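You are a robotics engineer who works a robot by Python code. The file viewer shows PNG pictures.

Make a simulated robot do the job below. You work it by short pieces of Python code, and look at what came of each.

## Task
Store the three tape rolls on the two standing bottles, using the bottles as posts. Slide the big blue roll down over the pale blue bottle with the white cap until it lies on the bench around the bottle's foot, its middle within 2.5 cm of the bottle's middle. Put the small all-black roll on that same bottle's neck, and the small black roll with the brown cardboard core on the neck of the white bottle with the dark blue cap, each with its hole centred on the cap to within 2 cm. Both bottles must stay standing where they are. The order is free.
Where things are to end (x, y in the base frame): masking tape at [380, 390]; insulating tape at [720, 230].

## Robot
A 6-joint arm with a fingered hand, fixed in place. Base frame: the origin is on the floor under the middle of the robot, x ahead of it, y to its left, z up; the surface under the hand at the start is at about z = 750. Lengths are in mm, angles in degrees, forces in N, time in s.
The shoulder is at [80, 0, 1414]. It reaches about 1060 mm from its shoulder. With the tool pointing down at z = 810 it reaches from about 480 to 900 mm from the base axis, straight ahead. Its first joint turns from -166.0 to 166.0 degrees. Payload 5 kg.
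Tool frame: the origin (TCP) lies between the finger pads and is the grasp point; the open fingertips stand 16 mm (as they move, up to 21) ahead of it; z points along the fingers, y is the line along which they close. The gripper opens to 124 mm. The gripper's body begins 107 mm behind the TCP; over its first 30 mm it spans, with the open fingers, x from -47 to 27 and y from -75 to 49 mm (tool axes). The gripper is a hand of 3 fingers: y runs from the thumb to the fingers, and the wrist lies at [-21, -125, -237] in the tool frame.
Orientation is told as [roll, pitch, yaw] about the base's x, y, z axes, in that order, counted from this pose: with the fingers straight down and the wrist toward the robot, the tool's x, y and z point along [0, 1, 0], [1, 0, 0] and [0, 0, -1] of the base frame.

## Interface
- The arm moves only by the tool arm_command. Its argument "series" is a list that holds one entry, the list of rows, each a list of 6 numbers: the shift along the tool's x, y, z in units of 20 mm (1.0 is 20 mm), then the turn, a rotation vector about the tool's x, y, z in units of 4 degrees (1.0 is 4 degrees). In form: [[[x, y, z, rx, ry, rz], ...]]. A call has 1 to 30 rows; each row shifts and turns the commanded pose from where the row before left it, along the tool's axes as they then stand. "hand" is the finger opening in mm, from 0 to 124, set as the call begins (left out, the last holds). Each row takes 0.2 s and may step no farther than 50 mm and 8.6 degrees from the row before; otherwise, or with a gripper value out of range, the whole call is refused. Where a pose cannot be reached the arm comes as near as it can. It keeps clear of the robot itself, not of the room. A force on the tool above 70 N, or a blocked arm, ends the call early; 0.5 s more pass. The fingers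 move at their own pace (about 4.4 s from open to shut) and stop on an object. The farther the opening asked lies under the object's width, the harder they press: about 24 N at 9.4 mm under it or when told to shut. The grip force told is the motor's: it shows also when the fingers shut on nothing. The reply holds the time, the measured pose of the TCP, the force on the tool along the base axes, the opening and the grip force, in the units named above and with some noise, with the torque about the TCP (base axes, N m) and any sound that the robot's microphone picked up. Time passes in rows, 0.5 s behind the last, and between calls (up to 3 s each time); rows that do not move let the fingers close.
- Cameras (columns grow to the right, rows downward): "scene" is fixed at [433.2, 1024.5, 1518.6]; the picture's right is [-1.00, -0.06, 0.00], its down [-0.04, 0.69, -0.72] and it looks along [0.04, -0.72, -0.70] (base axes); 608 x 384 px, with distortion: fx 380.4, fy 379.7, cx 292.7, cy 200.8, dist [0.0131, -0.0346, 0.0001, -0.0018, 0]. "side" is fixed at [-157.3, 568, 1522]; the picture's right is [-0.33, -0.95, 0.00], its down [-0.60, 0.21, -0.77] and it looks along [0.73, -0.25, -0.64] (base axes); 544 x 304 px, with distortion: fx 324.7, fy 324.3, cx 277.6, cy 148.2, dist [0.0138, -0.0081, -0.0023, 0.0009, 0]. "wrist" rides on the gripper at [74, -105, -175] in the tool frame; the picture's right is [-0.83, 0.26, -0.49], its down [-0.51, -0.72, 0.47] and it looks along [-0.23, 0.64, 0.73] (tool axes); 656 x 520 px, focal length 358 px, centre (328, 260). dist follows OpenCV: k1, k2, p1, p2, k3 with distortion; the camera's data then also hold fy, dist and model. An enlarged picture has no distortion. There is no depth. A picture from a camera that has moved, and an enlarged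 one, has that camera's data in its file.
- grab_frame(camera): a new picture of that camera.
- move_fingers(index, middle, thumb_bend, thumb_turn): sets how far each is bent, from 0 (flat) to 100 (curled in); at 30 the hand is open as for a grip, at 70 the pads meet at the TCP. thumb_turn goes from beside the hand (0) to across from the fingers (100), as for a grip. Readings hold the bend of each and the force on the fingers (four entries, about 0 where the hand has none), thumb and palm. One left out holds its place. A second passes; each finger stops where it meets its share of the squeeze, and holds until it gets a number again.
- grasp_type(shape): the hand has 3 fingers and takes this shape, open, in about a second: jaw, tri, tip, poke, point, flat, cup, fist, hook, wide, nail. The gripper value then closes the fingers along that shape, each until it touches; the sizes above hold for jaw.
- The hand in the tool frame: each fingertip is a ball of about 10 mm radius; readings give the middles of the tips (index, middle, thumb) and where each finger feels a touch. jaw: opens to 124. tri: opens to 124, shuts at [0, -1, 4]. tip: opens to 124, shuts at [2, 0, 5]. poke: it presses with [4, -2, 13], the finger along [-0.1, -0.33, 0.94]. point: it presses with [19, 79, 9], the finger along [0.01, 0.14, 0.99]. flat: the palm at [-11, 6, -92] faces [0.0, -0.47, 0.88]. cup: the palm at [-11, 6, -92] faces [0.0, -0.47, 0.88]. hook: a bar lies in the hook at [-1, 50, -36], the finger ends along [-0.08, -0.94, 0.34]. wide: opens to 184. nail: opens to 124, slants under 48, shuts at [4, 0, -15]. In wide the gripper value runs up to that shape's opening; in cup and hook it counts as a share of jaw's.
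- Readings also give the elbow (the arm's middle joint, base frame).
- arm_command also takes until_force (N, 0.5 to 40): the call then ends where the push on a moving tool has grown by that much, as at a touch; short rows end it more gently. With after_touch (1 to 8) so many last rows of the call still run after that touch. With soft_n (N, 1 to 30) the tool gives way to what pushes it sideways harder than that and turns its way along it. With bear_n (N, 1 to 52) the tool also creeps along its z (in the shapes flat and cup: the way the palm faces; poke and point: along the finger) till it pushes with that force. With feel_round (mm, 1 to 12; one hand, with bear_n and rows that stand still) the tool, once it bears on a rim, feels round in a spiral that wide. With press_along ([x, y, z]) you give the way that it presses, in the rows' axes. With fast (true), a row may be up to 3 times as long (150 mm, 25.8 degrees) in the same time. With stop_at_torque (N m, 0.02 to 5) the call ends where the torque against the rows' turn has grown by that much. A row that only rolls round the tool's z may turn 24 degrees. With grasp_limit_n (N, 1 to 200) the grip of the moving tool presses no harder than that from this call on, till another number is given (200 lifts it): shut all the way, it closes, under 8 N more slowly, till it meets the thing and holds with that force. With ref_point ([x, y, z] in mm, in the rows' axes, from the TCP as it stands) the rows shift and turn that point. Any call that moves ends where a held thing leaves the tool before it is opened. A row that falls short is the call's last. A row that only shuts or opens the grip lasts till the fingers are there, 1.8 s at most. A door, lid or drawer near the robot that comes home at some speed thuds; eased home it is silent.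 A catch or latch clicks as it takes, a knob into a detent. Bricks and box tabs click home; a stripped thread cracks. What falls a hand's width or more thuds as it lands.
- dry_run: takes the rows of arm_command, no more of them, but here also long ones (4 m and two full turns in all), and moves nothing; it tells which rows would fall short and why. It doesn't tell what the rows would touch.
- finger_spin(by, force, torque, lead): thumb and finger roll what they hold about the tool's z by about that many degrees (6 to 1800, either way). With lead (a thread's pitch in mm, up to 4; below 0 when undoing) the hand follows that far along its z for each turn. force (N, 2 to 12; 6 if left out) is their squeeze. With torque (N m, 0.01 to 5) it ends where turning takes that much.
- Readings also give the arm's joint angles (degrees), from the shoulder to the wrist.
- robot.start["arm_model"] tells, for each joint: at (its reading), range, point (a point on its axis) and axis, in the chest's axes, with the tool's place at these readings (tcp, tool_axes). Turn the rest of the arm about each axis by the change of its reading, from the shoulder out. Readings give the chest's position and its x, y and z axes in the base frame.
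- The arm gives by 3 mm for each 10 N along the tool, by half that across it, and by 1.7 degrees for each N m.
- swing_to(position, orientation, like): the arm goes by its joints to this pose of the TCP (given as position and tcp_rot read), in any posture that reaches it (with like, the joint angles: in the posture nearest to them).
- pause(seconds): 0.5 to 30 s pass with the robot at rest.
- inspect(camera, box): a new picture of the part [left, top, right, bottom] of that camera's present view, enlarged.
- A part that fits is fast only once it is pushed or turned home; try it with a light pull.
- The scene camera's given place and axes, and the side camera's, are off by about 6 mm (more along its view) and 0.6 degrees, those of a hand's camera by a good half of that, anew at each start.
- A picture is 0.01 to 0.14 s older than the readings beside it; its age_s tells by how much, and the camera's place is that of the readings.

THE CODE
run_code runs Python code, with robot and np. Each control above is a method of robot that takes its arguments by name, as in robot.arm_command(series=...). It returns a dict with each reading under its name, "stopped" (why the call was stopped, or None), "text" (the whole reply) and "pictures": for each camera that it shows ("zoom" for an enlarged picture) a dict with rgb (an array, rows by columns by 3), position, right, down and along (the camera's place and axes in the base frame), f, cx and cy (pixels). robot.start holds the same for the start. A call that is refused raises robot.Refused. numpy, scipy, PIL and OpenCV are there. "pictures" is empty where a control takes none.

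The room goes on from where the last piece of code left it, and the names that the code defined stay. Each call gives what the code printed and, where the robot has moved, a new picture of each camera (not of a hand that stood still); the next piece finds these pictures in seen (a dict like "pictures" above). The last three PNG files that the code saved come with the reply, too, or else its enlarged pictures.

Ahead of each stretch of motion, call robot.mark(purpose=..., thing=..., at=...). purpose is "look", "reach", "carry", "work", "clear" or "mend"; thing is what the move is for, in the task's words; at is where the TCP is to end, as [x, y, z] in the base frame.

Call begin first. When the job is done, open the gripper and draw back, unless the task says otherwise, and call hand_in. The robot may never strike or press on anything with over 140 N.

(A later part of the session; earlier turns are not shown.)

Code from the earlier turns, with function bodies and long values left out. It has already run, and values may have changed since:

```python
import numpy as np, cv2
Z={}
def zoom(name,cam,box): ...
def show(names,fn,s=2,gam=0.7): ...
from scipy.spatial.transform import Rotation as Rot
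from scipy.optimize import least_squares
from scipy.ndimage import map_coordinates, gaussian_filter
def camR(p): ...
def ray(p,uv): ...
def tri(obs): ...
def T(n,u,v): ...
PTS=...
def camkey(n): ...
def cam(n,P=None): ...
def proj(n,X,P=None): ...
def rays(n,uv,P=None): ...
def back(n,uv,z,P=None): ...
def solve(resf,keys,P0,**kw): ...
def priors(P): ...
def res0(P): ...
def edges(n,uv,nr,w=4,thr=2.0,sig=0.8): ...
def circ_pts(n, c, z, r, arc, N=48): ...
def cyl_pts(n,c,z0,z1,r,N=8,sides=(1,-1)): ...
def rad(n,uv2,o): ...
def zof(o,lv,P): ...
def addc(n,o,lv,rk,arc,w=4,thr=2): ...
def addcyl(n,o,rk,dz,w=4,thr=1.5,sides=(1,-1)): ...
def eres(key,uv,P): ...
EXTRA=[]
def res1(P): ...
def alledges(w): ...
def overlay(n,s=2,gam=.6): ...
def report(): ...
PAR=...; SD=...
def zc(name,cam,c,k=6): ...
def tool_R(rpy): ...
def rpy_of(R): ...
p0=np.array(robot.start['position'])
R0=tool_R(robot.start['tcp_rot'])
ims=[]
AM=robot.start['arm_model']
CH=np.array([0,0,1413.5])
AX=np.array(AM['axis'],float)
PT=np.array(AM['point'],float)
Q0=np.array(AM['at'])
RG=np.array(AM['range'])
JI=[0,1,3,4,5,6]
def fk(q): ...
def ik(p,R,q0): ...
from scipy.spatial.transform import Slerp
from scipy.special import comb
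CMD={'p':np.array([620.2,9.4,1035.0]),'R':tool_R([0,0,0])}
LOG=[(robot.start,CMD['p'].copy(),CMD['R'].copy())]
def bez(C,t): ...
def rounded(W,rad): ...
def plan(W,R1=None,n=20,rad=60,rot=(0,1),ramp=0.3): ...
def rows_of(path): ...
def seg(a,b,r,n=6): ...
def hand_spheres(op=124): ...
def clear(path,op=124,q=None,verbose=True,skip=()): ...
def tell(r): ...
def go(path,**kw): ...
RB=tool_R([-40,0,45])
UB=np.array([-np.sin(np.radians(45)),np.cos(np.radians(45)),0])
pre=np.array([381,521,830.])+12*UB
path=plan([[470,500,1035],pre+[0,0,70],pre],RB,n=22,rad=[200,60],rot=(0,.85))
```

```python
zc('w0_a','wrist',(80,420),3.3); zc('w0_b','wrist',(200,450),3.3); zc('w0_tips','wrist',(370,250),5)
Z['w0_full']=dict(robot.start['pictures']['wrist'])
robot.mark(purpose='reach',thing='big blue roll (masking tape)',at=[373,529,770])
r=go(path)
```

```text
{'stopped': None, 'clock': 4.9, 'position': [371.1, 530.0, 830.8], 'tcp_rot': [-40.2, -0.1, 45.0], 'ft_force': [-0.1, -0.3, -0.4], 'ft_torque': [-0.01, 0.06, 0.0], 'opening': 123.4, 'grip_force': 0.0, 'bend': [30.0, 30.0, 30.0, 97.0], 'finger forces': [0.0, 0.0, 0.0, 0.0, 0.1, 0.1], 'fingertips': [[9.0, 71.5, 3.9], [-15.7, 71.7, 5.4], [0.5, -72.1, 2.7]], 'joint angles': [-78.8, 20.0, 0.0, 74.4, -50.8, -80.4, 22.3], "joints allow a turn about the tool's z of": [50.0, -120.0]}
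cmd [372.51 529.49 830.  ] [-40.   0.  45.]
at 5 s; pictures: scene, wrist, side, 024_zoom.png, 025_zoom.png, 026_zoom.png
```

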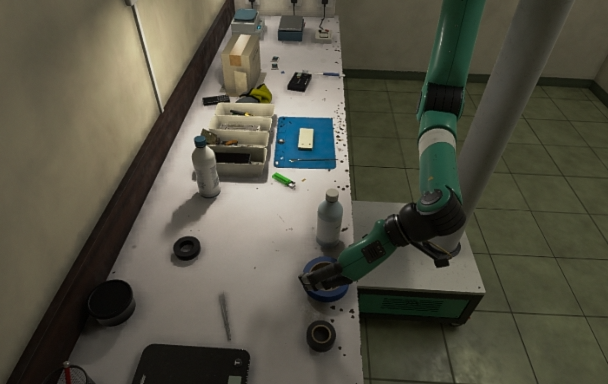

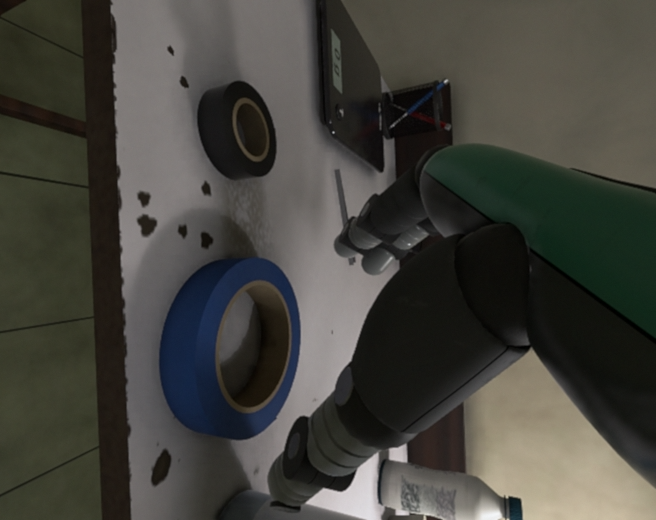

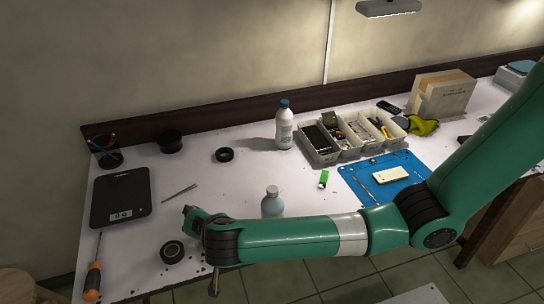

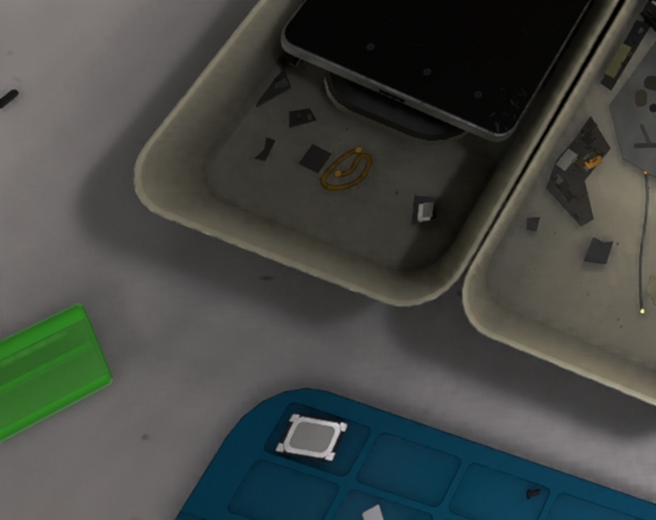

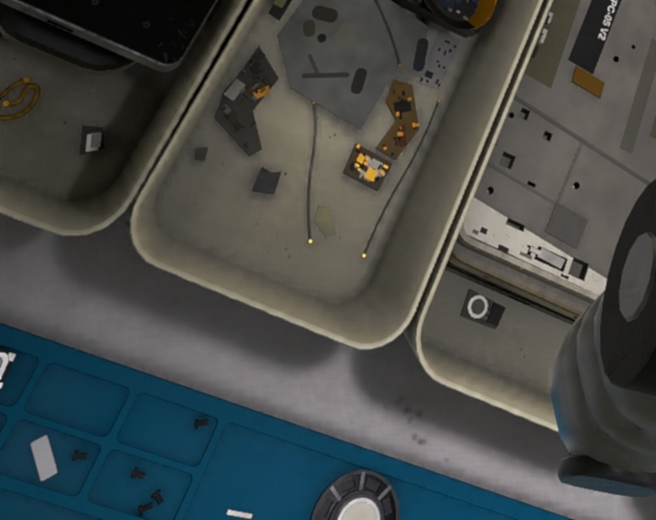

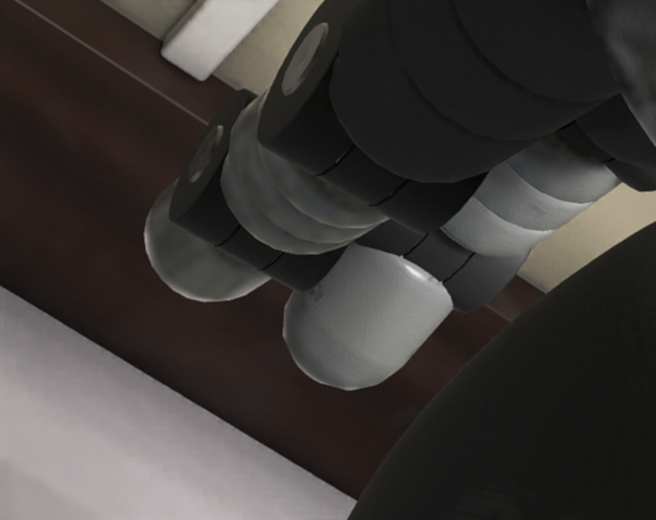

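```python
Z['w1_full']=dict(seen['wrist'])
print({a:b for a,b in Z['w1_full'].items() if a!='rgb'})
for n,i in(('w0_full',0),('w1_full',1)):
    rr,pc,Rc=LOG[i]
    print('cam in cmd tool',Rc.T@(Z[n]['position']-pc),'in read tool',tool_R(rr['tcp_rot']).T@(Z[n]['position']-rr['position']),np.degrees(Rot.from_matrix(Rc.T@camR(Z[n])).as_rotvec()),'fk',fk(rr['joint angles'])[0])
zc('w1_blue','wrist',(230,350),2.5); zc('w1_core','wrist',(210,150),2.3); zc('w1_wb','wrist',(470,480),5)
print(Z['w1_blue']['position'],Z['w1_core']['position'])
def blob(n,uv,rad):
    im=gaussian_filter(Z[n]['rgb'].astype(float).mean(2),0.7); H,W=im.shape; uv=np.array(uv,float)
    yy,xx=np.mgrid[:H,:W]+0.5
    for it in range(4):
        d=np.hypot(xx-uv[0],yy-uv[1]); m=d<rad; bg=np.median(im[(d>rad*.85)&(d<rad*1.15)]); lo=im[m].min()
        w=np.clip((bg-im)/(bg-lo)*5-1.7,0,1)*m; uv=np.array([(w*xx).sum(),(w*yy).sum()])/w.sum()
    return uv
for k,uv in {'s9':(171,50),'s8':(184,82),'s7':(206,188),'s6':(144,198),'s5':(147,225),'s4':(182,231),'s3':(206,240),'s2':(161,467)}.items():
    PTS[k]=[(n,blob(n,u,24 if k in('s2','s5','s3') else 17)) for n,u in PTS[k] if not n.startswith('w1')]
    u=blob('w1_full',uv,26 if k=='s2' else 15 if k=='s5' else 12); print(k,u,proj('w1_full',np.r_[PAR['p_'+k],PAR['bench']]))
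    PTS[k].append(('w1_full',u))
PAR['w1']=np.zeros(6)
def fit(n=30):
    global PAR,SD
    PAR,SD,s=solve(res1,list(PAR),PAR,loss='soft_l1',x_scale='jac',max_nfev=n); print('cost',s.cost,len(s.fun))
fit()
for w in(6,3):
    for o in('blue','core'):
        n='w1_'+o; addc(n,o,'top','o',(110,250),w); addc(n,o,'bot','o',(-65,65),w); addc(n,o,'top','m',(0,360),w); addc(n,o,'top','i',(0,360),w)
    fit()
report()
show([overlay('w1_blue')],'a.png',1,1);show([overlay('w1_core')],'b.png',1,1)
```

```text
{'position': array([176. , 576. , 916.2]), 'right': array([ 0.41, -0.04,  0.91]), 'down': array([-0.02, -1.  , -0.03]), 'along': array([ 0.91, -0.01, -0.41]), 'f': 358.5, 'cx': 328.0, 'cy': 260.0, 'age_s': 0.026}
cam in cmd tool [  74.2 -105.6 -173.9] in read tool [  75.2  -107.   -173.41] [-31.87  48.82 144.17] fk [ 620.53    9.8  1035.7 ]
cam in cmd tool [  76.23 -106.07 -176.49] in read tool [  74.97 -105.28 -175.41] [-32.01  48.84 144.06] fk [372.15 530.22 831.17]
[176.  576.  916.2] [176.  576.  916.2]
s9 [170.92  50.46] [[187.36  62.14]]
s8 [184.37  82.52] [[199.56  92.56]]
s7 [206.56 189.05] [[220.06 194.96]]
s6 [144.08 198.49] [[162.97 205.67]]
s5 [147.03 225.06] [[165.92 231.11]]
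s4 [182.96 230.93] [[198.51 236.24]]
s3 [206.43 240.36] [[220.14 244.96]]
s2 [161.49 467.89] [[179.33 464.5 ]]
cost 72.63544560932826 1023
cost 266.18160239520455 1285
cost 95.4114081771987 1283
scene [  3.15   2.42 -20.23  -0.45   0.35  -0.31] [3.53 2.72 6.   0.06 0.14 0.12]
side [ 3.66  0.94 -1.46 -0.36  0.45  0.02] [2.76 1.7  4.83 0.04 0.14 0.12]
mount [-0.5   2.77  7.29  0.22  0.28  0.12] [1.66 2.93 3.19 0.16 0.09 0.1 ]
w0 [ 0.04  0.05 -0.26 -0.01 -0.04 -0.01] [0.4  0.4  0.5  0.06 0.07 0.06]
bench [751.79] [2.5]
c_pcap [371.01 388.55 923.56] [2.61 2.41 2.61]
c_wcap [719.38 226.25 943.08] [3.57 2.57 2.61]
c_blue [375.4  520.53 776.82] [2.64 2.91 2.5 ]
c_core [385.68 662.76 770.83] [2.75 3.49 2.49]
c_blk [728.7 448.9 769.7] [3.52 3.28 2.5 ]
r_blue_o [55.97] [0.25]
r_blue_m [41.2] [0.18]
r_blue_i [38.02] [0.17]
r_core_o [30.93] [0.14]
r_core_m [20.5] [0.1]
r_core_i [17.26] [0.08]
r_blk_o [32.95] [0.17]
r_blk_i [18.94] [0.11]
r_pcap_t [14.18] [0.36]
r_wcap_t [14.48] [0.24]
r_pcap_s [14.96] [0.11]
r_wcap_s [15.01] [0.09]
r_pcap_b [31.09] [0.18]
w1 [-0.05 -0.    0.32  0.02  0.06  0.01] [0.4  0.4  0.56 0.06 0.08 0.06]
at 5 s; pictures: a.png, b.png
```

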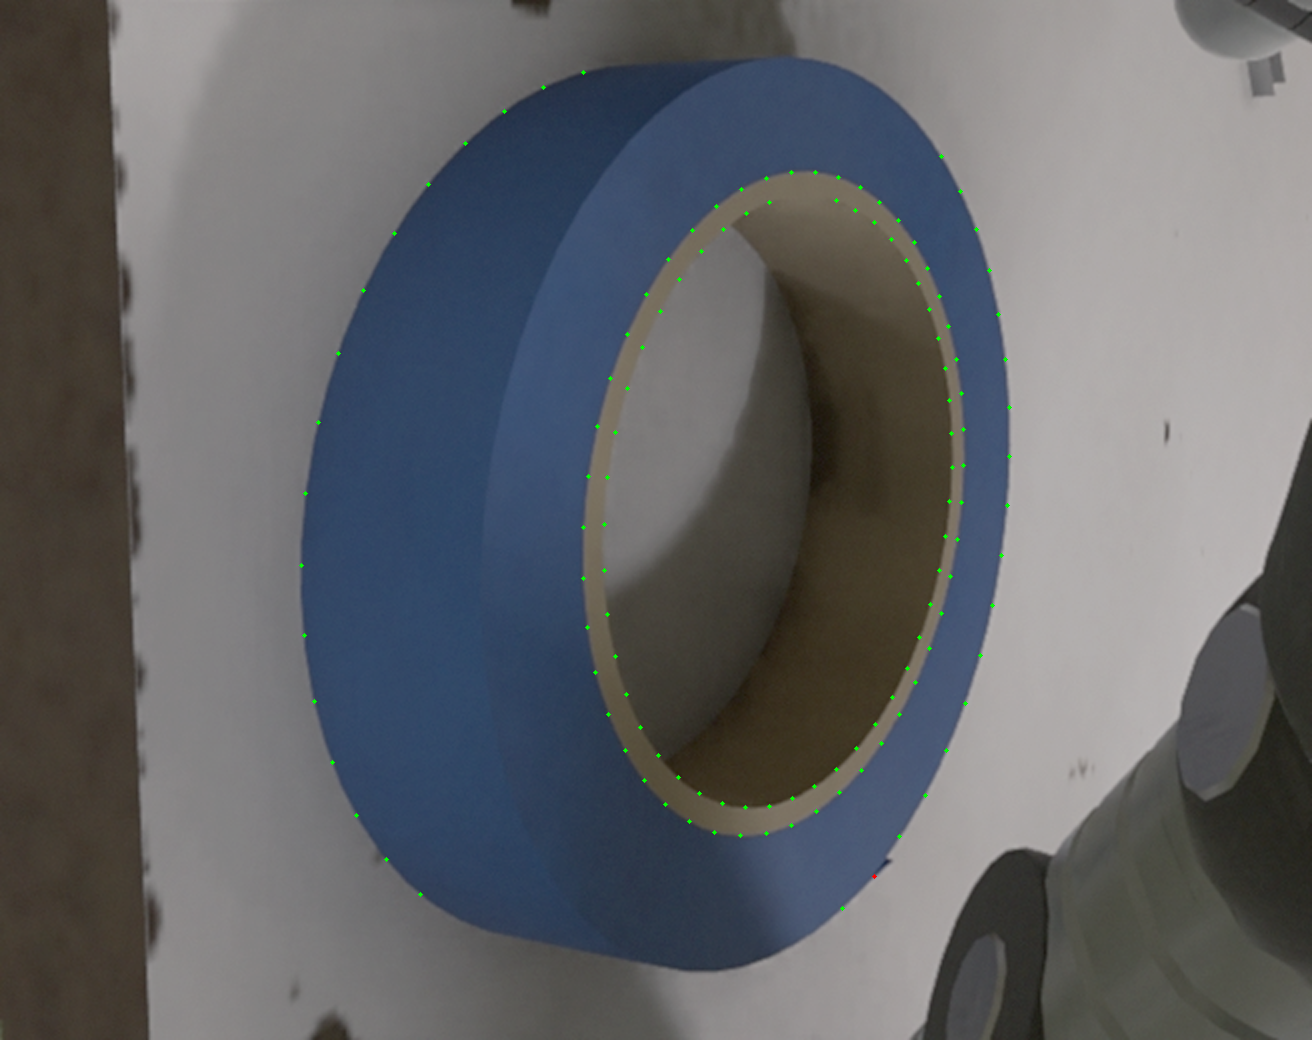

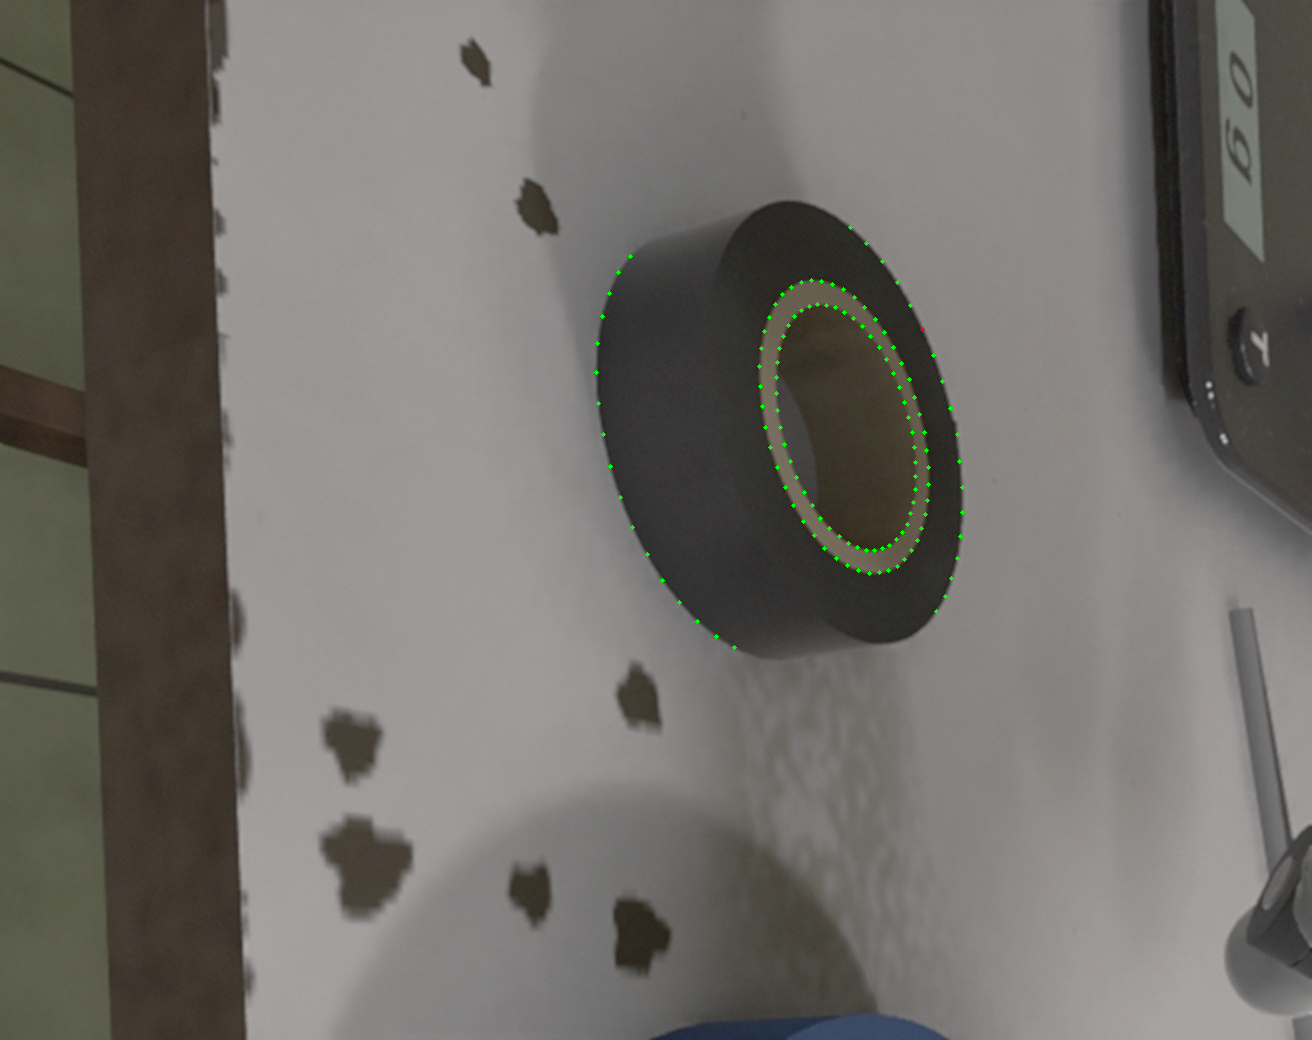

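```python
zc('w1_tips','wrist',(370,250),5); zc('w1_thumb','wrist',(300,468),5); zc('sc_h1','scene',(325,275),6); zc('sd_h1','side',(200,225),6)
FT=np.array(robot.start['fingertips'])
# nominal camera pose in the tool frame
MR=Rot.from_matrix([LOG[0][2].T@camR(Z['w0_full']),LOG[1][2].T@camR(Z['w1_full'])]).mean().as_matrix(); print(MR.T)
ims=[]
for n in('w1_tips','w1_thumb'):
    im=overlay(n,1)
    p=Z[n]
    for q in FT:
        Y=(q-np.array([74,-105,-175]))@MR; u=p['f']*Y[:2]/Y[2]+[p['cx'],p['cy']]; print(n,u,Y)
        cv2.circle(im,(int(u[0]),int(u[1])),3,(255,0,0),-1);cv2.circle(im,(int(u[0]),int(u[1])),int(9.5*p['f']/Y[2]),(255,0,0),1)
    ims.append(im)
show(ims,'a.png',1,1)
show(['sc_h1','sd_h1'],'b.png'); show(['w1_wb'],'c.png')
```

```text
[[-0.83  0.26 -0.49]
 [-0.51 -0.72  0.47]
 [-0.23  0.64  0.73]]
w1_tips [198.71 240.08] [ 11.67 -10.11 259.12]
w1_tips [329.9  330.22] [ 31.46   3.   266.11]
w1_tips [ -76.5  1346.61] [-18.24  97.24 168.15]
w1_thumb [ 548.71 -849.92] [ 11.67 -10.11 259.12]
w1_thumb [ 679.9  -759.78] [ 31.46   3.   266.11]
w1_thumb [273.5  256.61] [-18.24  97.24 168.15]
at 5 s; pictures: a.png, b.png, c.png
```

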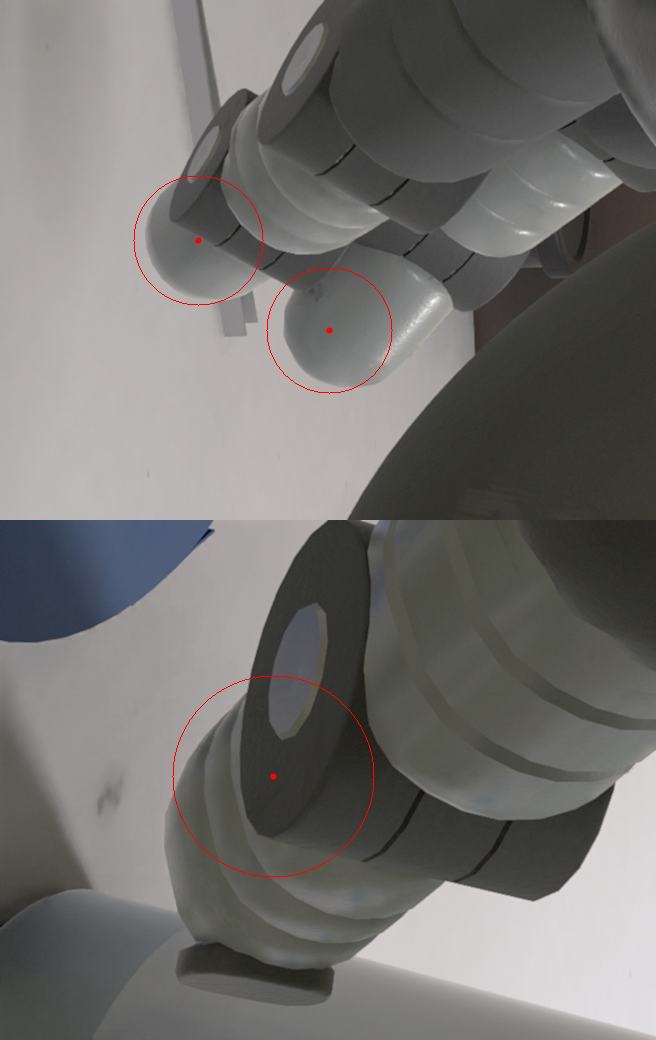

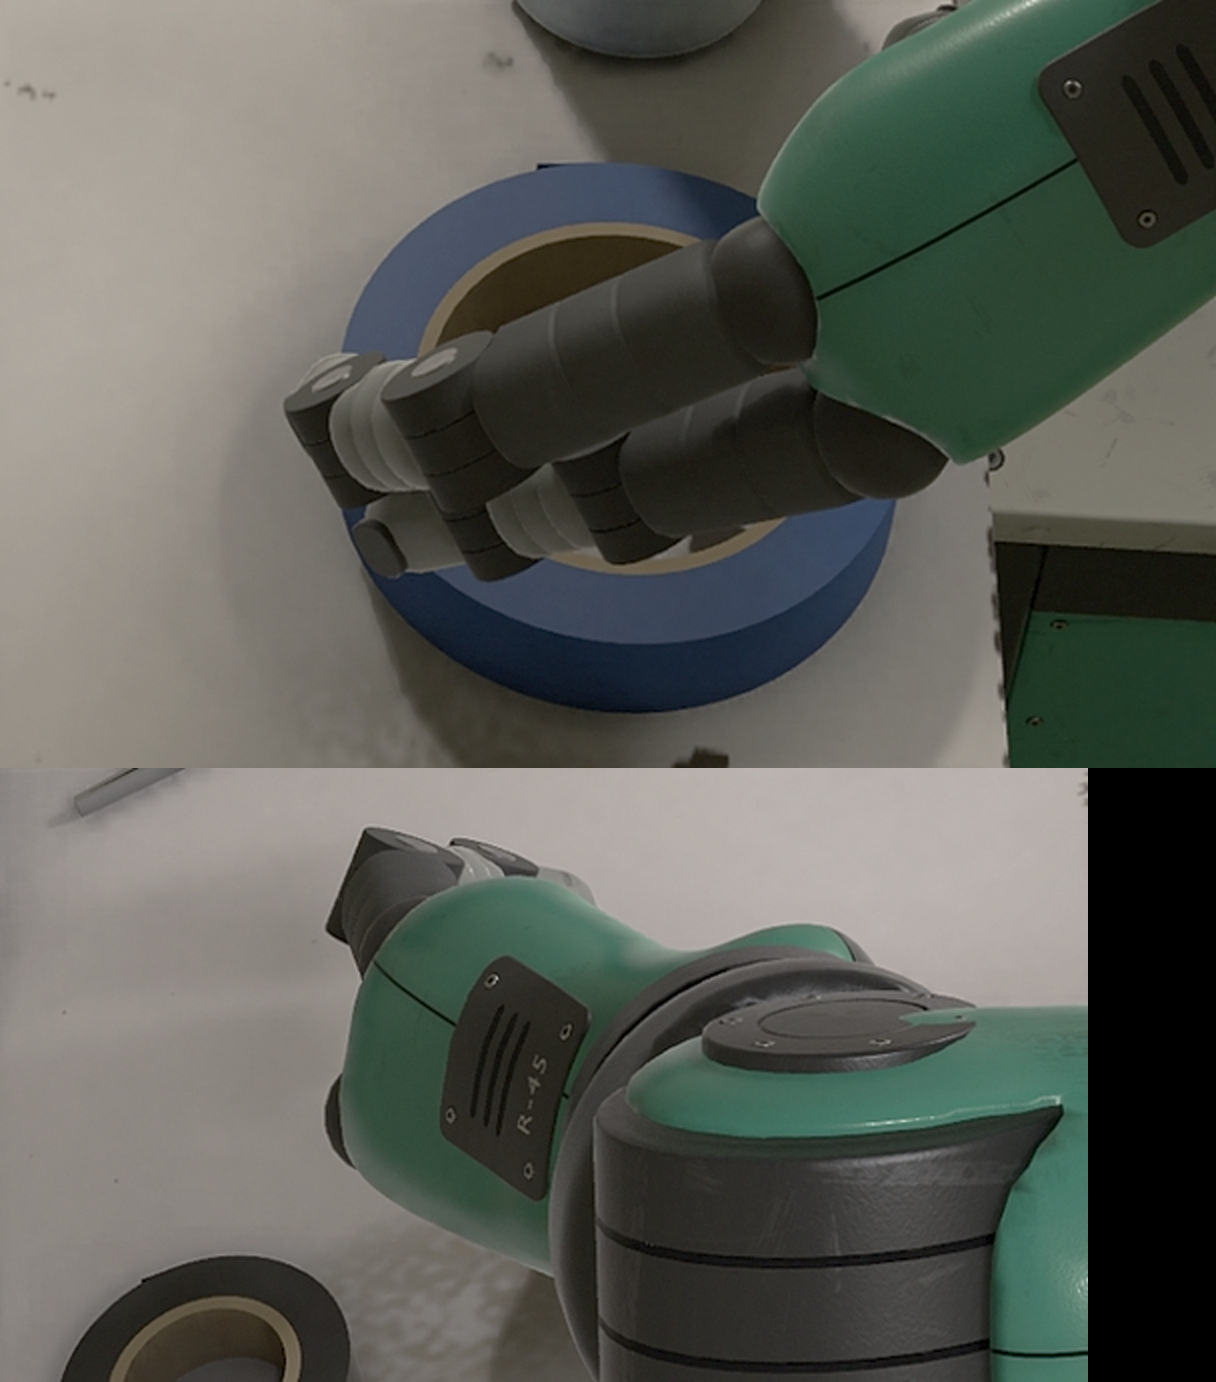

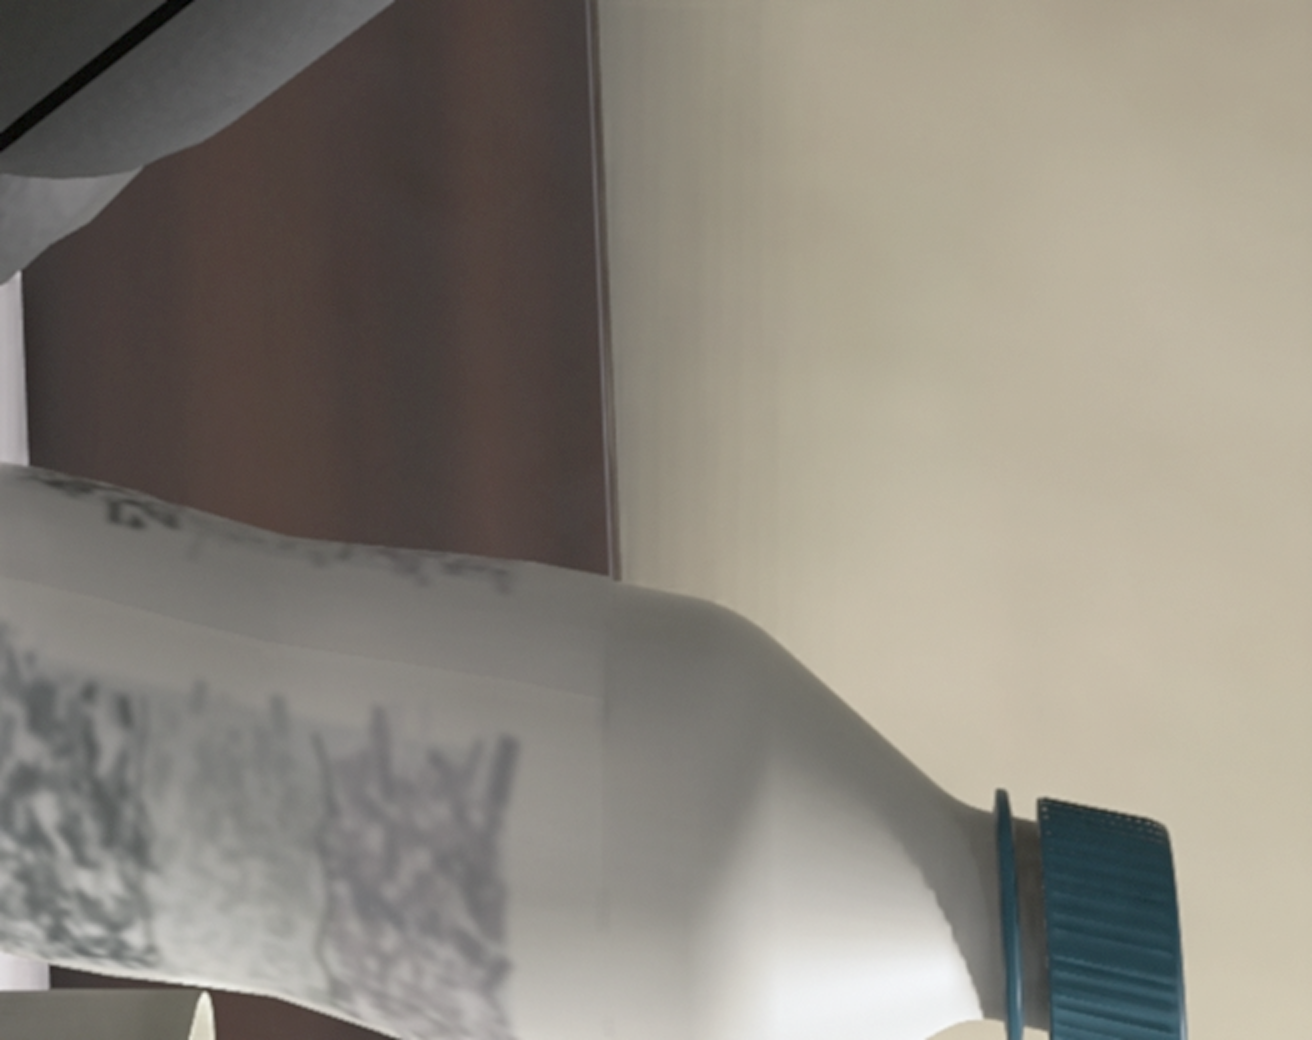

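```python
MT=np.array([74,-105,-175.])
SHOT={}
def addshot(k,pic,log):
    rr,pc,Rc=log; Rk=camR(pic)@MR.T; pk=np.array(pic['position'])-Rk@MT
    p=np.mean([pc,rr['position'],pk],axis=0); R=Rot.from_matrix([Rc,tool_R(rr['tcp_rot']),Rk]).mean().as_matrix()
    SHOT[k]=(p,R); PAR[k]=np.zeros(6); print(k,'cmd',pc,'read',rr['position'],'cam',pk,rpy_of(Rk))
def toolpose(k,P=None):
    P=P or PAR; p,R=SHOT[k]; d=P[k]; return p+d[:3],cv2.Rodrigues(np.radians(d[3:]))[0]@R
def cam(n,P=None):
    P=P or PAR; p=Z[n]; k=camkey(n)
    if k in('scene','side'):
        if 'R' not in p: p['R']=camR(p)
        t,R,d=np.array(p['position']),p['R'],P[k]
    else:
        tp,tR=toolpose(k,P); t,R,d=tp+tR@MT,tR@MR,P['mount']
    return t+R@d[:3], R@cv2.Rodrigues(np.radians(d[3:]))[0]
def priors(P):
    r=[P['scene']/[4,4,15,.45,.45,.45],P['side']/[4,4,15,.45,.45,.45],P['mount']/[2.5,2.5,9,.3,.3,.3],(P['bench']-750)/5]
    r+=[P[k]/[.5,.5,.5,.07,.07,.07] for k in SHOT]
    return r
addshot('w0',Z['w0_full'],LOG[0]);addshot('w1',Z['w1_full'],LOG[1])
PAR['rtip']=np.array([9.3,9.3,10.])
SIL=[('w0_tips','w0',FT[0],0,[(149,208),(145,228),(147,255),(159,278),(180,295),(208,301),(235,297)]),
     ('w0_tips','w0',FT[1],1,[(288,300),(284,320),(286,343),(298,366),(320,383),(347,389),(375,384)]),
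     ('w1_thumb','w1',FT[2],2,[(167,290),(165,322),(174,365),(192,412),(250,440),(290,448),(330,446)])]
def silres(P):
    out=[]
    for n,k,q,i,uv in SIL:
        tp,tR=toolpose(k,P); t,d=rays(n,np.array(uv,float),P); d/=np.linalg.norm(d,axis=1)[:,None]
        out.append((np.linalg.norm(np.cross(tp+tR@q-t,d),axis=1)-P['rtip'][i])/0.4)
    out.append((P['rtip']-[9.4,9.4,10])/.5)
    return np.concatenate(out)
EXTRA[:]=[silres]
fit()
print(silres(PAR)*.4)
report()
ims=[]
for n in('sc_hand','sd_hand'):
    tp,tR=toolpose('w0');row=[]
    for i in(0,2):
        c=proj(n,tp+tR@FT[i])[0]; x0,y0=int(c[0])-30,int(c[1])-30
        im=np.pad(Z[n]['rgb'],((0,40),(0,0),(0,0)))[y0:y0+60,x0:x0+60]; im=cv2.resize((255*(im/255.)**.6).astype(np.uint8),None,fx=8,fy=8,interpolation=cv2.INTER_CUBIC)
        for j in range(3):
            X=tp+tR@FT[j]; u=(proj(n,X)[0]-[x0,y0])*8; t,R=cam(n)
            cv2.circle(im,(int(u[0]),int(u[1])),int(8*PAR['rtip'][j]*Z[n]['f']/((X-t)@R[:,2])),(255,0,0),1)
        row.append(im); print(n,i,x0,y0)
    ims.append(np.hstack(row))
show(ims,'a.png',1,1)
```

```text
w0 cmd [ 620.2    9.4 1035. ] read [621.3, 8.4, 1035.3] cam [ 619.5     9.74 1033.78] [ 0.06  0.02 -0.02]
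w1 cmd [372.51 529.49 830.  ] read [371.1, 530.0, 830.8] cam [369.96 530.67 829.89] [-40.06  -0.    45.03]
cost 95.25673662243291 1307
[-0.14 -0.21  0.02  0.17  0.23  0.02  0.01  0.18 -0.01 -0.03 -0.05 -0.1  -0.15 -0.    0.14  0.02 -0.22  0.22 -0.5  -0.11  0.71  0.1  -0.24  0.12]
scene [  2.     4.76 -18.52  -0.44   0.24  -0.4 ] [1.74 1.16 1.61 0.06 0.09 0.08]
side [ 3.32  1.36  2.46 -0.35  0.36 -0.08] [1.46 0.79 1.7  0.04 0.09 0.07]
mount [-2.46  2.28  9.7   0.37  0.24  0.06] [0.42 0.6  0.85 0.12 0.08 0.07]
w0 [-0.21 -0.12  0.05  0.01  0.03  0.02] [0.54 0.51 0.48 0.06 0.07 0.07]
bench [749.39] [0.67]
c_pcap [373.88 389.19 921.09] [0.83 0.52 0.8 ]
c_wcap [722.45 227.85 940.63] [0.91 0.76 0.73]
c_blue [377.95 521.08 774.4 ] [0.85 0.56 0.66]
c_core [387.88 663.26 768.4 ] [0.95 0.69 0.66]
c_blk [731.26 450.32 767.29] [0.95 0.74 0.68]
r_blue_o [55.94] [0.1]
r_blue_m [41.18] [0.07]
r_blue_i [38.] [0.07]
r_core_o [30.92] [0.07]
r_core_m [20.49] [0.05]
r_core_i [17.26] [0.04]
r_blk_o [32.94] [0.09]
r_blk_i [18.93] [0.07]
r_pcap_t [14.18] [0.36]
r_wcap_t [14.53] [0.23]
r_pcap_s [14.96] [0.09]
r_wcap_s [15.04] [0.07]
r_pcap_b [31.07] [0.13]
w1 [ 0.28  0.11  0.    0.02 -0.06  0.02] [0.59 0.5  0.47 0.06 0.08 0.07]
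rtip [ 9.53  9.1  10.15] [0.27 0.27 0.35]
sc_hand 0 128 286
sc_hand 2 353 286
sd_hand 0 133 184
sd_hand 2 212 245
at 5 s; pictures: a.png
```

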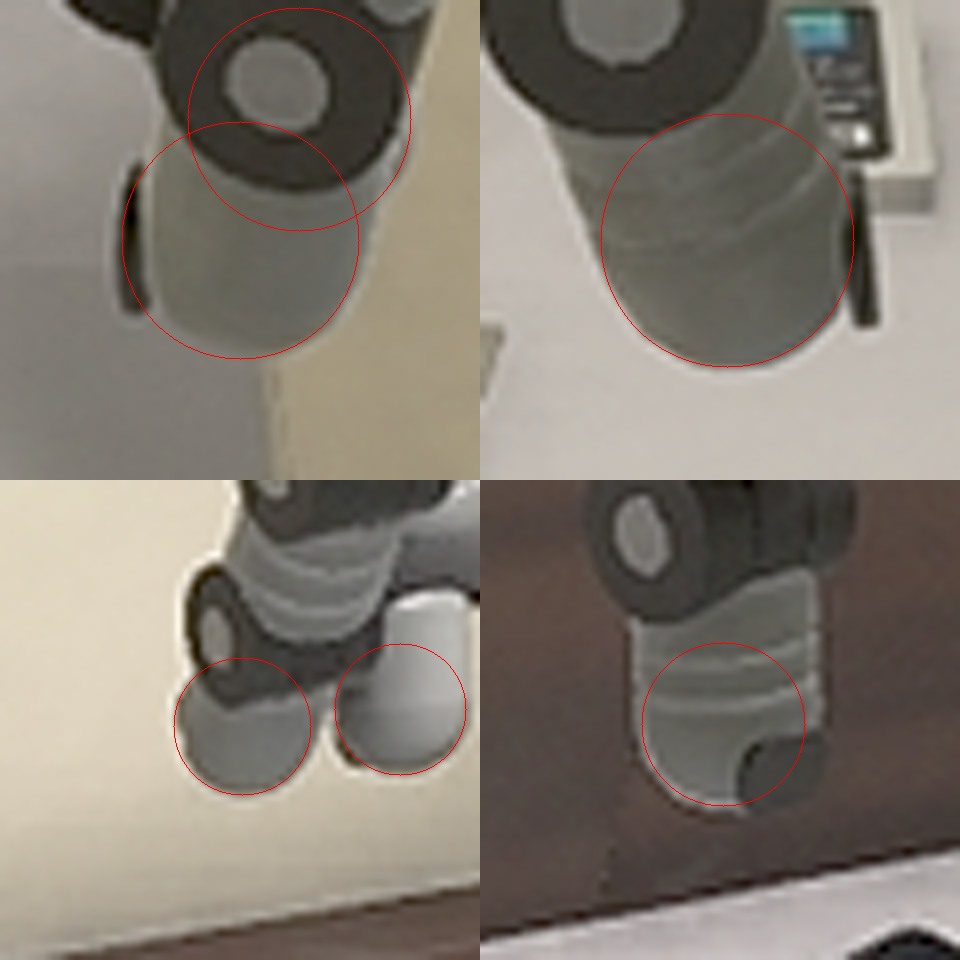

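```python
OFF=CMD['p']-toolpose('w1')[0]; print(OFF)
g=np.r_[PAR['c_blue'][:2],770.8]+12*UB
path=plan([g+OFF],n=7,ramp=.45); clear(path,verbose=False)
robot.mark(purpose='reach',thing='big blue roll (masking tape)',at=g.round(0).tolist())
r=go(path)
```

```text
[ 1.04 -0.67 -0.23]
max step 12.520499433254537 1.162705729768151e-15 min clear pale/white/bench [ 57.71 403.9    1.33] ik 2.8877771900861786e-12
{'stopped': None, 'clock': 6.8, 'position': [371.6, 529.1, 771.1], 'tcp_rot': [-40.2, -0.1, 45.0], 'ft_force': [0.4, -0.4, 1.0], 'ft_torque': [0.01, -0.02, 0.01], 'opening': 123.4, 'grip_force': 0.0, 'bend': [30.0, 30.0, 30.0, 97.0], 'finger forces': [0.0, 0.1, 0.0, 0.0, 0.0, 0.1], 'fingertips': [[9.0, 71.5, 3.9], [-15.7, 71.7, 5.4], [0.5, -72.1, 2.7]], 'joint angles': [-78.9, 20.8, 0.0, 63.8, -52.5, -74.4, 30.2], "joints allow a turn about the tool's z of": [40.0, -100.0]}
cmd [370.51 528.89 770.57] [-40.   0.  45.]
at 7 s; pictures: scene, wrist, side
```

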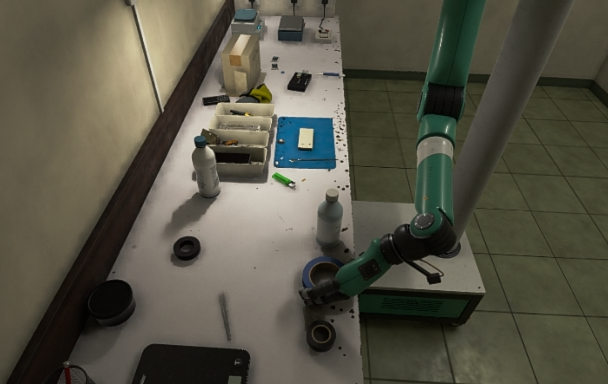

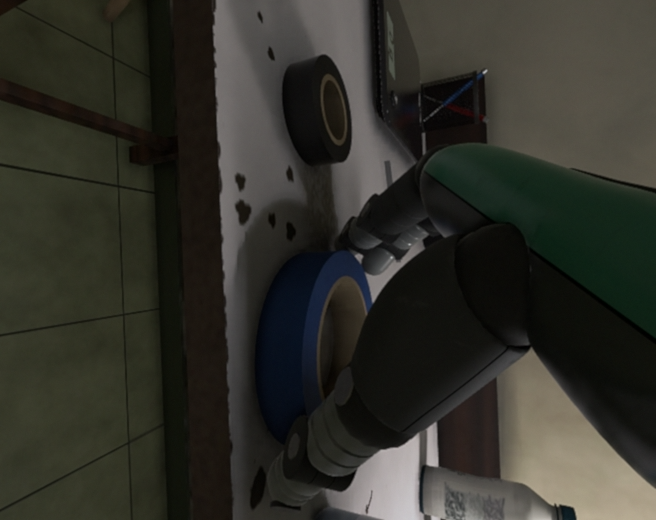

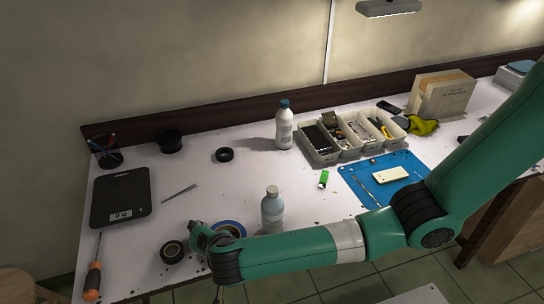

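```python
Z['w2_full']=dict(seen['wrist']); addshot('w2',Z['w2_full'],LOG[-1])
zc('w2_core','wrist',(300,130),2.3)
def hold(n=1,**kw): return go([(CMD['p'].copy(),CMD['R'].copy())]*n,**kw)
r=hold(1,hand=90,grasp_limit_n=14)
print(r['text'])
zc('sc_g','scene',(326,284),6); zc('w3_g','wrist',(320,360),1.8)
show(['sc_g'],'a.png',gam=.55); show(['w3_g'],'b.png',1.5,gam=.5)
```

```text
w2 cmd [370.51 528.89 770.57] read [371.6, 529.1, 771.1] cam [369.95 528.07 770.17] [-40.1   -0.03  44.92]
{'stopped': None, 'clock': 8.1, 'position': [371.6, 529.2, 770.8], 'tcp_rot': [-40.2, -0.1, 45.0], 'ft_force': [0.5, 0.3, 0.2], 'mean force': [0.09, -0.05, 0.14], 'ft_torque': [0.04, -0.03, 0.03], 'opening': 105.5, 'grip_force': 13.9, 'bend': [37.0, 36.0, 36.0, 98.0], 'finger forces': [5.9, 4.6, 0.1, 0.0, 10.5, 0.0], 'fingertips': [[8.9, 59.5, 5.3], [-16.7, 62.8, 4.4], [0.6, -61.3, 4.2]], 'touch': [[6.4, 53.7, 7.1], [-14.0, 56.5, 6.2], [-2.1, -52.9, 4.9]], 'joint angles': [-78.9, 20.8, 0.0, 63.8, -52.5, -74.4, 30.3], "joints allow a turn about the tool's z of": [40.0, -100.0]}
cmd [370.51 528.89 770.57] [-40.   0.  45.]
clock: 8.1
position: [371.6, 529.2, 770.8]
tcp_rot: [-40.2, -0.1, 45.0]
ft_force: [0.5, 0.3, 0.2]
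mean force: [0.09, -0.05, 0.14]
ft_torque: [0.04, -0.03, 0.03]
opening: 105.5
grip_force: 13.9
shape: jaw
bend: [37.0, 36.0, 36.0, 98.0]
finger forces: [5.9, 4.6, 0.1, 0.0, 10.5, 0.0]
fingertips: [[8.9, 59.5, 5.3], [-16.7, 62.8, 4.4], [0.6, -61.3, 4.2]]
touch: [[6.4, 53.7, 7.1], [-14.0, 56.5, 6.2], [-2.1, -52.9, 4.9]]
joint angles: [-78.9, 20.8, 0.0, 63.8, -52.5, -74.4, 30.3]
elbow: [114.9, 180.0, 1037.9]
joints allow a turn about the tool's z of: [40.0, -100.0]
chest position: [-0.4, 0.2, 1413.3]
chest axes: [[1.0, -0.0002, 0.0], [0.0002, 1.0, -0.0001], [0.0, 0.0001, 1.0]]
at 8 s; pictures: scene, wrist, side, a.png, b.png
```

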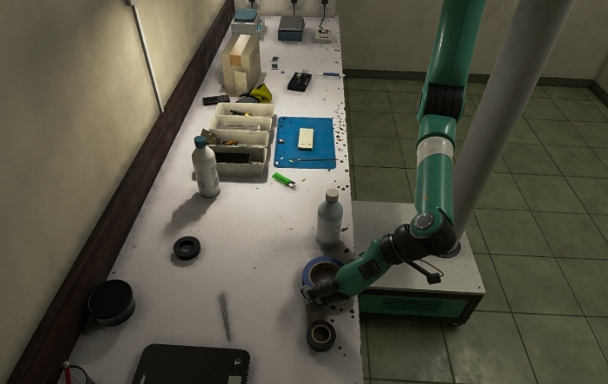

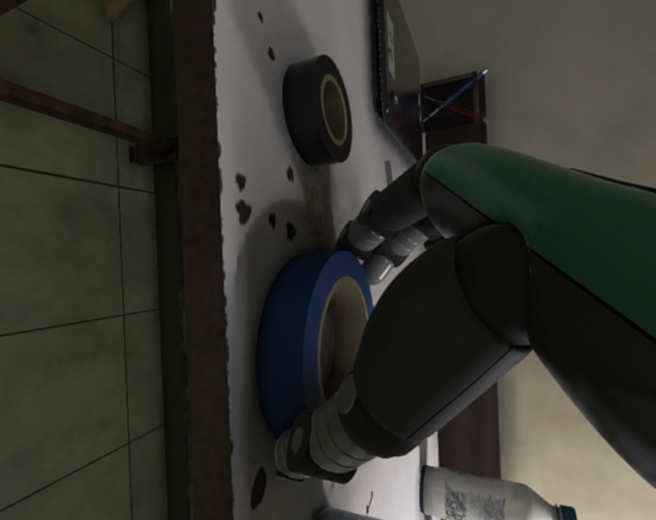

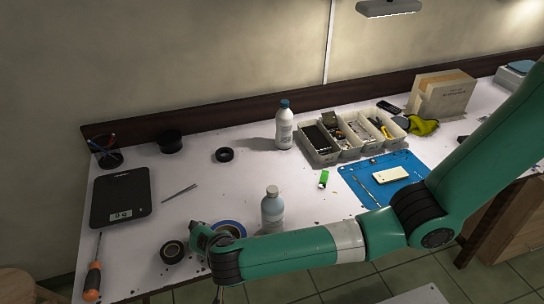

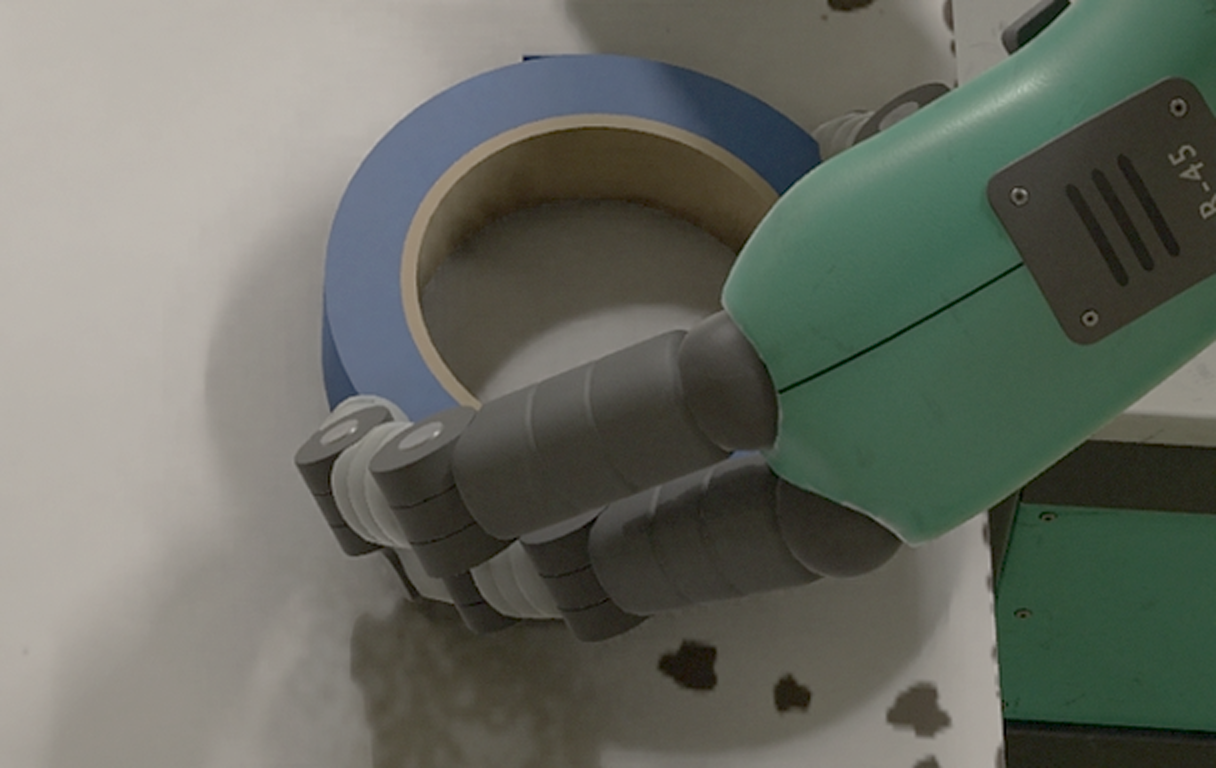

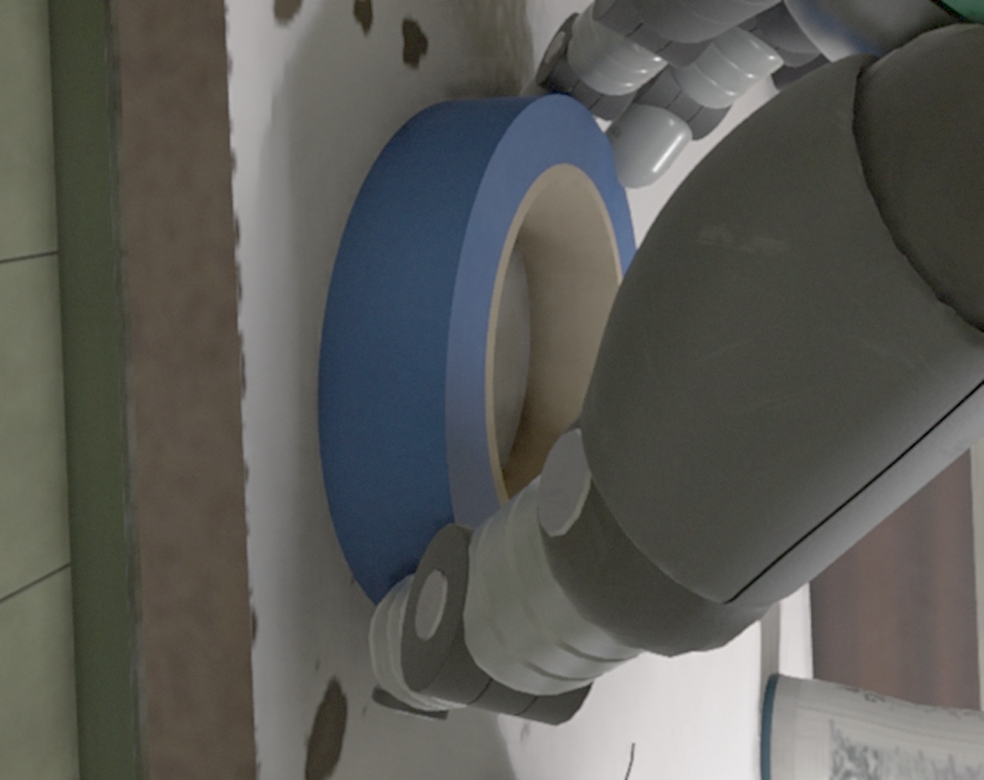

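```python
GB=CMD['p'].copy(); DB=np.r_[PAR['c_pcap'][:2]-PAR['c_blue'][:2],0]
robot.mark(purpose='carry',thing='big blue roll (masking tape)',at=(GB+DB).round(0).tolist())
r=go(plan([GB+[0,0,110]],n=8,ramp=.45))
Z['w4_full']=dict(r['pictures']['wrist']) if 'wrist' in r['pictures'] else dict(robot.grab_frame(camera='wrist')['pictures']['wrist'])
addshot('w4',Z['w4_full'],LOG[-1])
Z['sc_full']=dict(robot.start['pictures']['scene']);Z['sd_full']=dict(robot.start['pictures']['side'])
def zat(name,X,k=6):
    c=camkey(name)
    return zc(name,c if c in('scene','side') else 'wrist',proj(name.split('_')[0]+'_full',X)[0],k)
zc('w4_g','wrist',(320,360),1.8); zat('sc_g4',PAR['c_blue']+[0,0,105],5.5)
show(['sc_g4'],'a.png',gam=.55); show(['w4_g'],'b.png',1.5,gam=.5)
```

```text
{'stopped': None, 'clock': 10.1, 'position': [371.5, 530.0, 881.1], 'tcp_rot': [-40.1, -0.1, 44.9], 'ft_force': [0.3, 0.1, -1.6], 'ft_torque': [0.03, -0.02, 0.02], 'opening': 104.9, 'grip_force': 14.3, 'bend': [37.0, 36.0, 37.0, 98.0], 'finger forces': [6.1, 4.5, 0.1, 0.1, 10.7, 0.0], 'fingertips': [[8.5, 59.2, 5.7], [-16.7, 62.8, 4.4], [0.6, -61.3, 4.2]], 'touch': [[7.3, 53.8, 7.0], [-12.2, 55.9, 5.3], [-0.7, -53.2, 5.0]], 'joint angles': [-78.9, 20.1, 0.0, 82.1, -50.0, -85.4, 16.4], "joints allow a turn about the tool's z of": [70.0, -130.0]}
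cmd [370.51 528.89 880.57] [-40.   0.  45.]
w4 cmd [370.51 528.89 880.57] read [371.5, 530.0, 881.1] cam [370.31 528.87 880.99] [-39.96   0.    44.97]
at 10 s; pictures: scene, wrist, side, a.png, b.png
```

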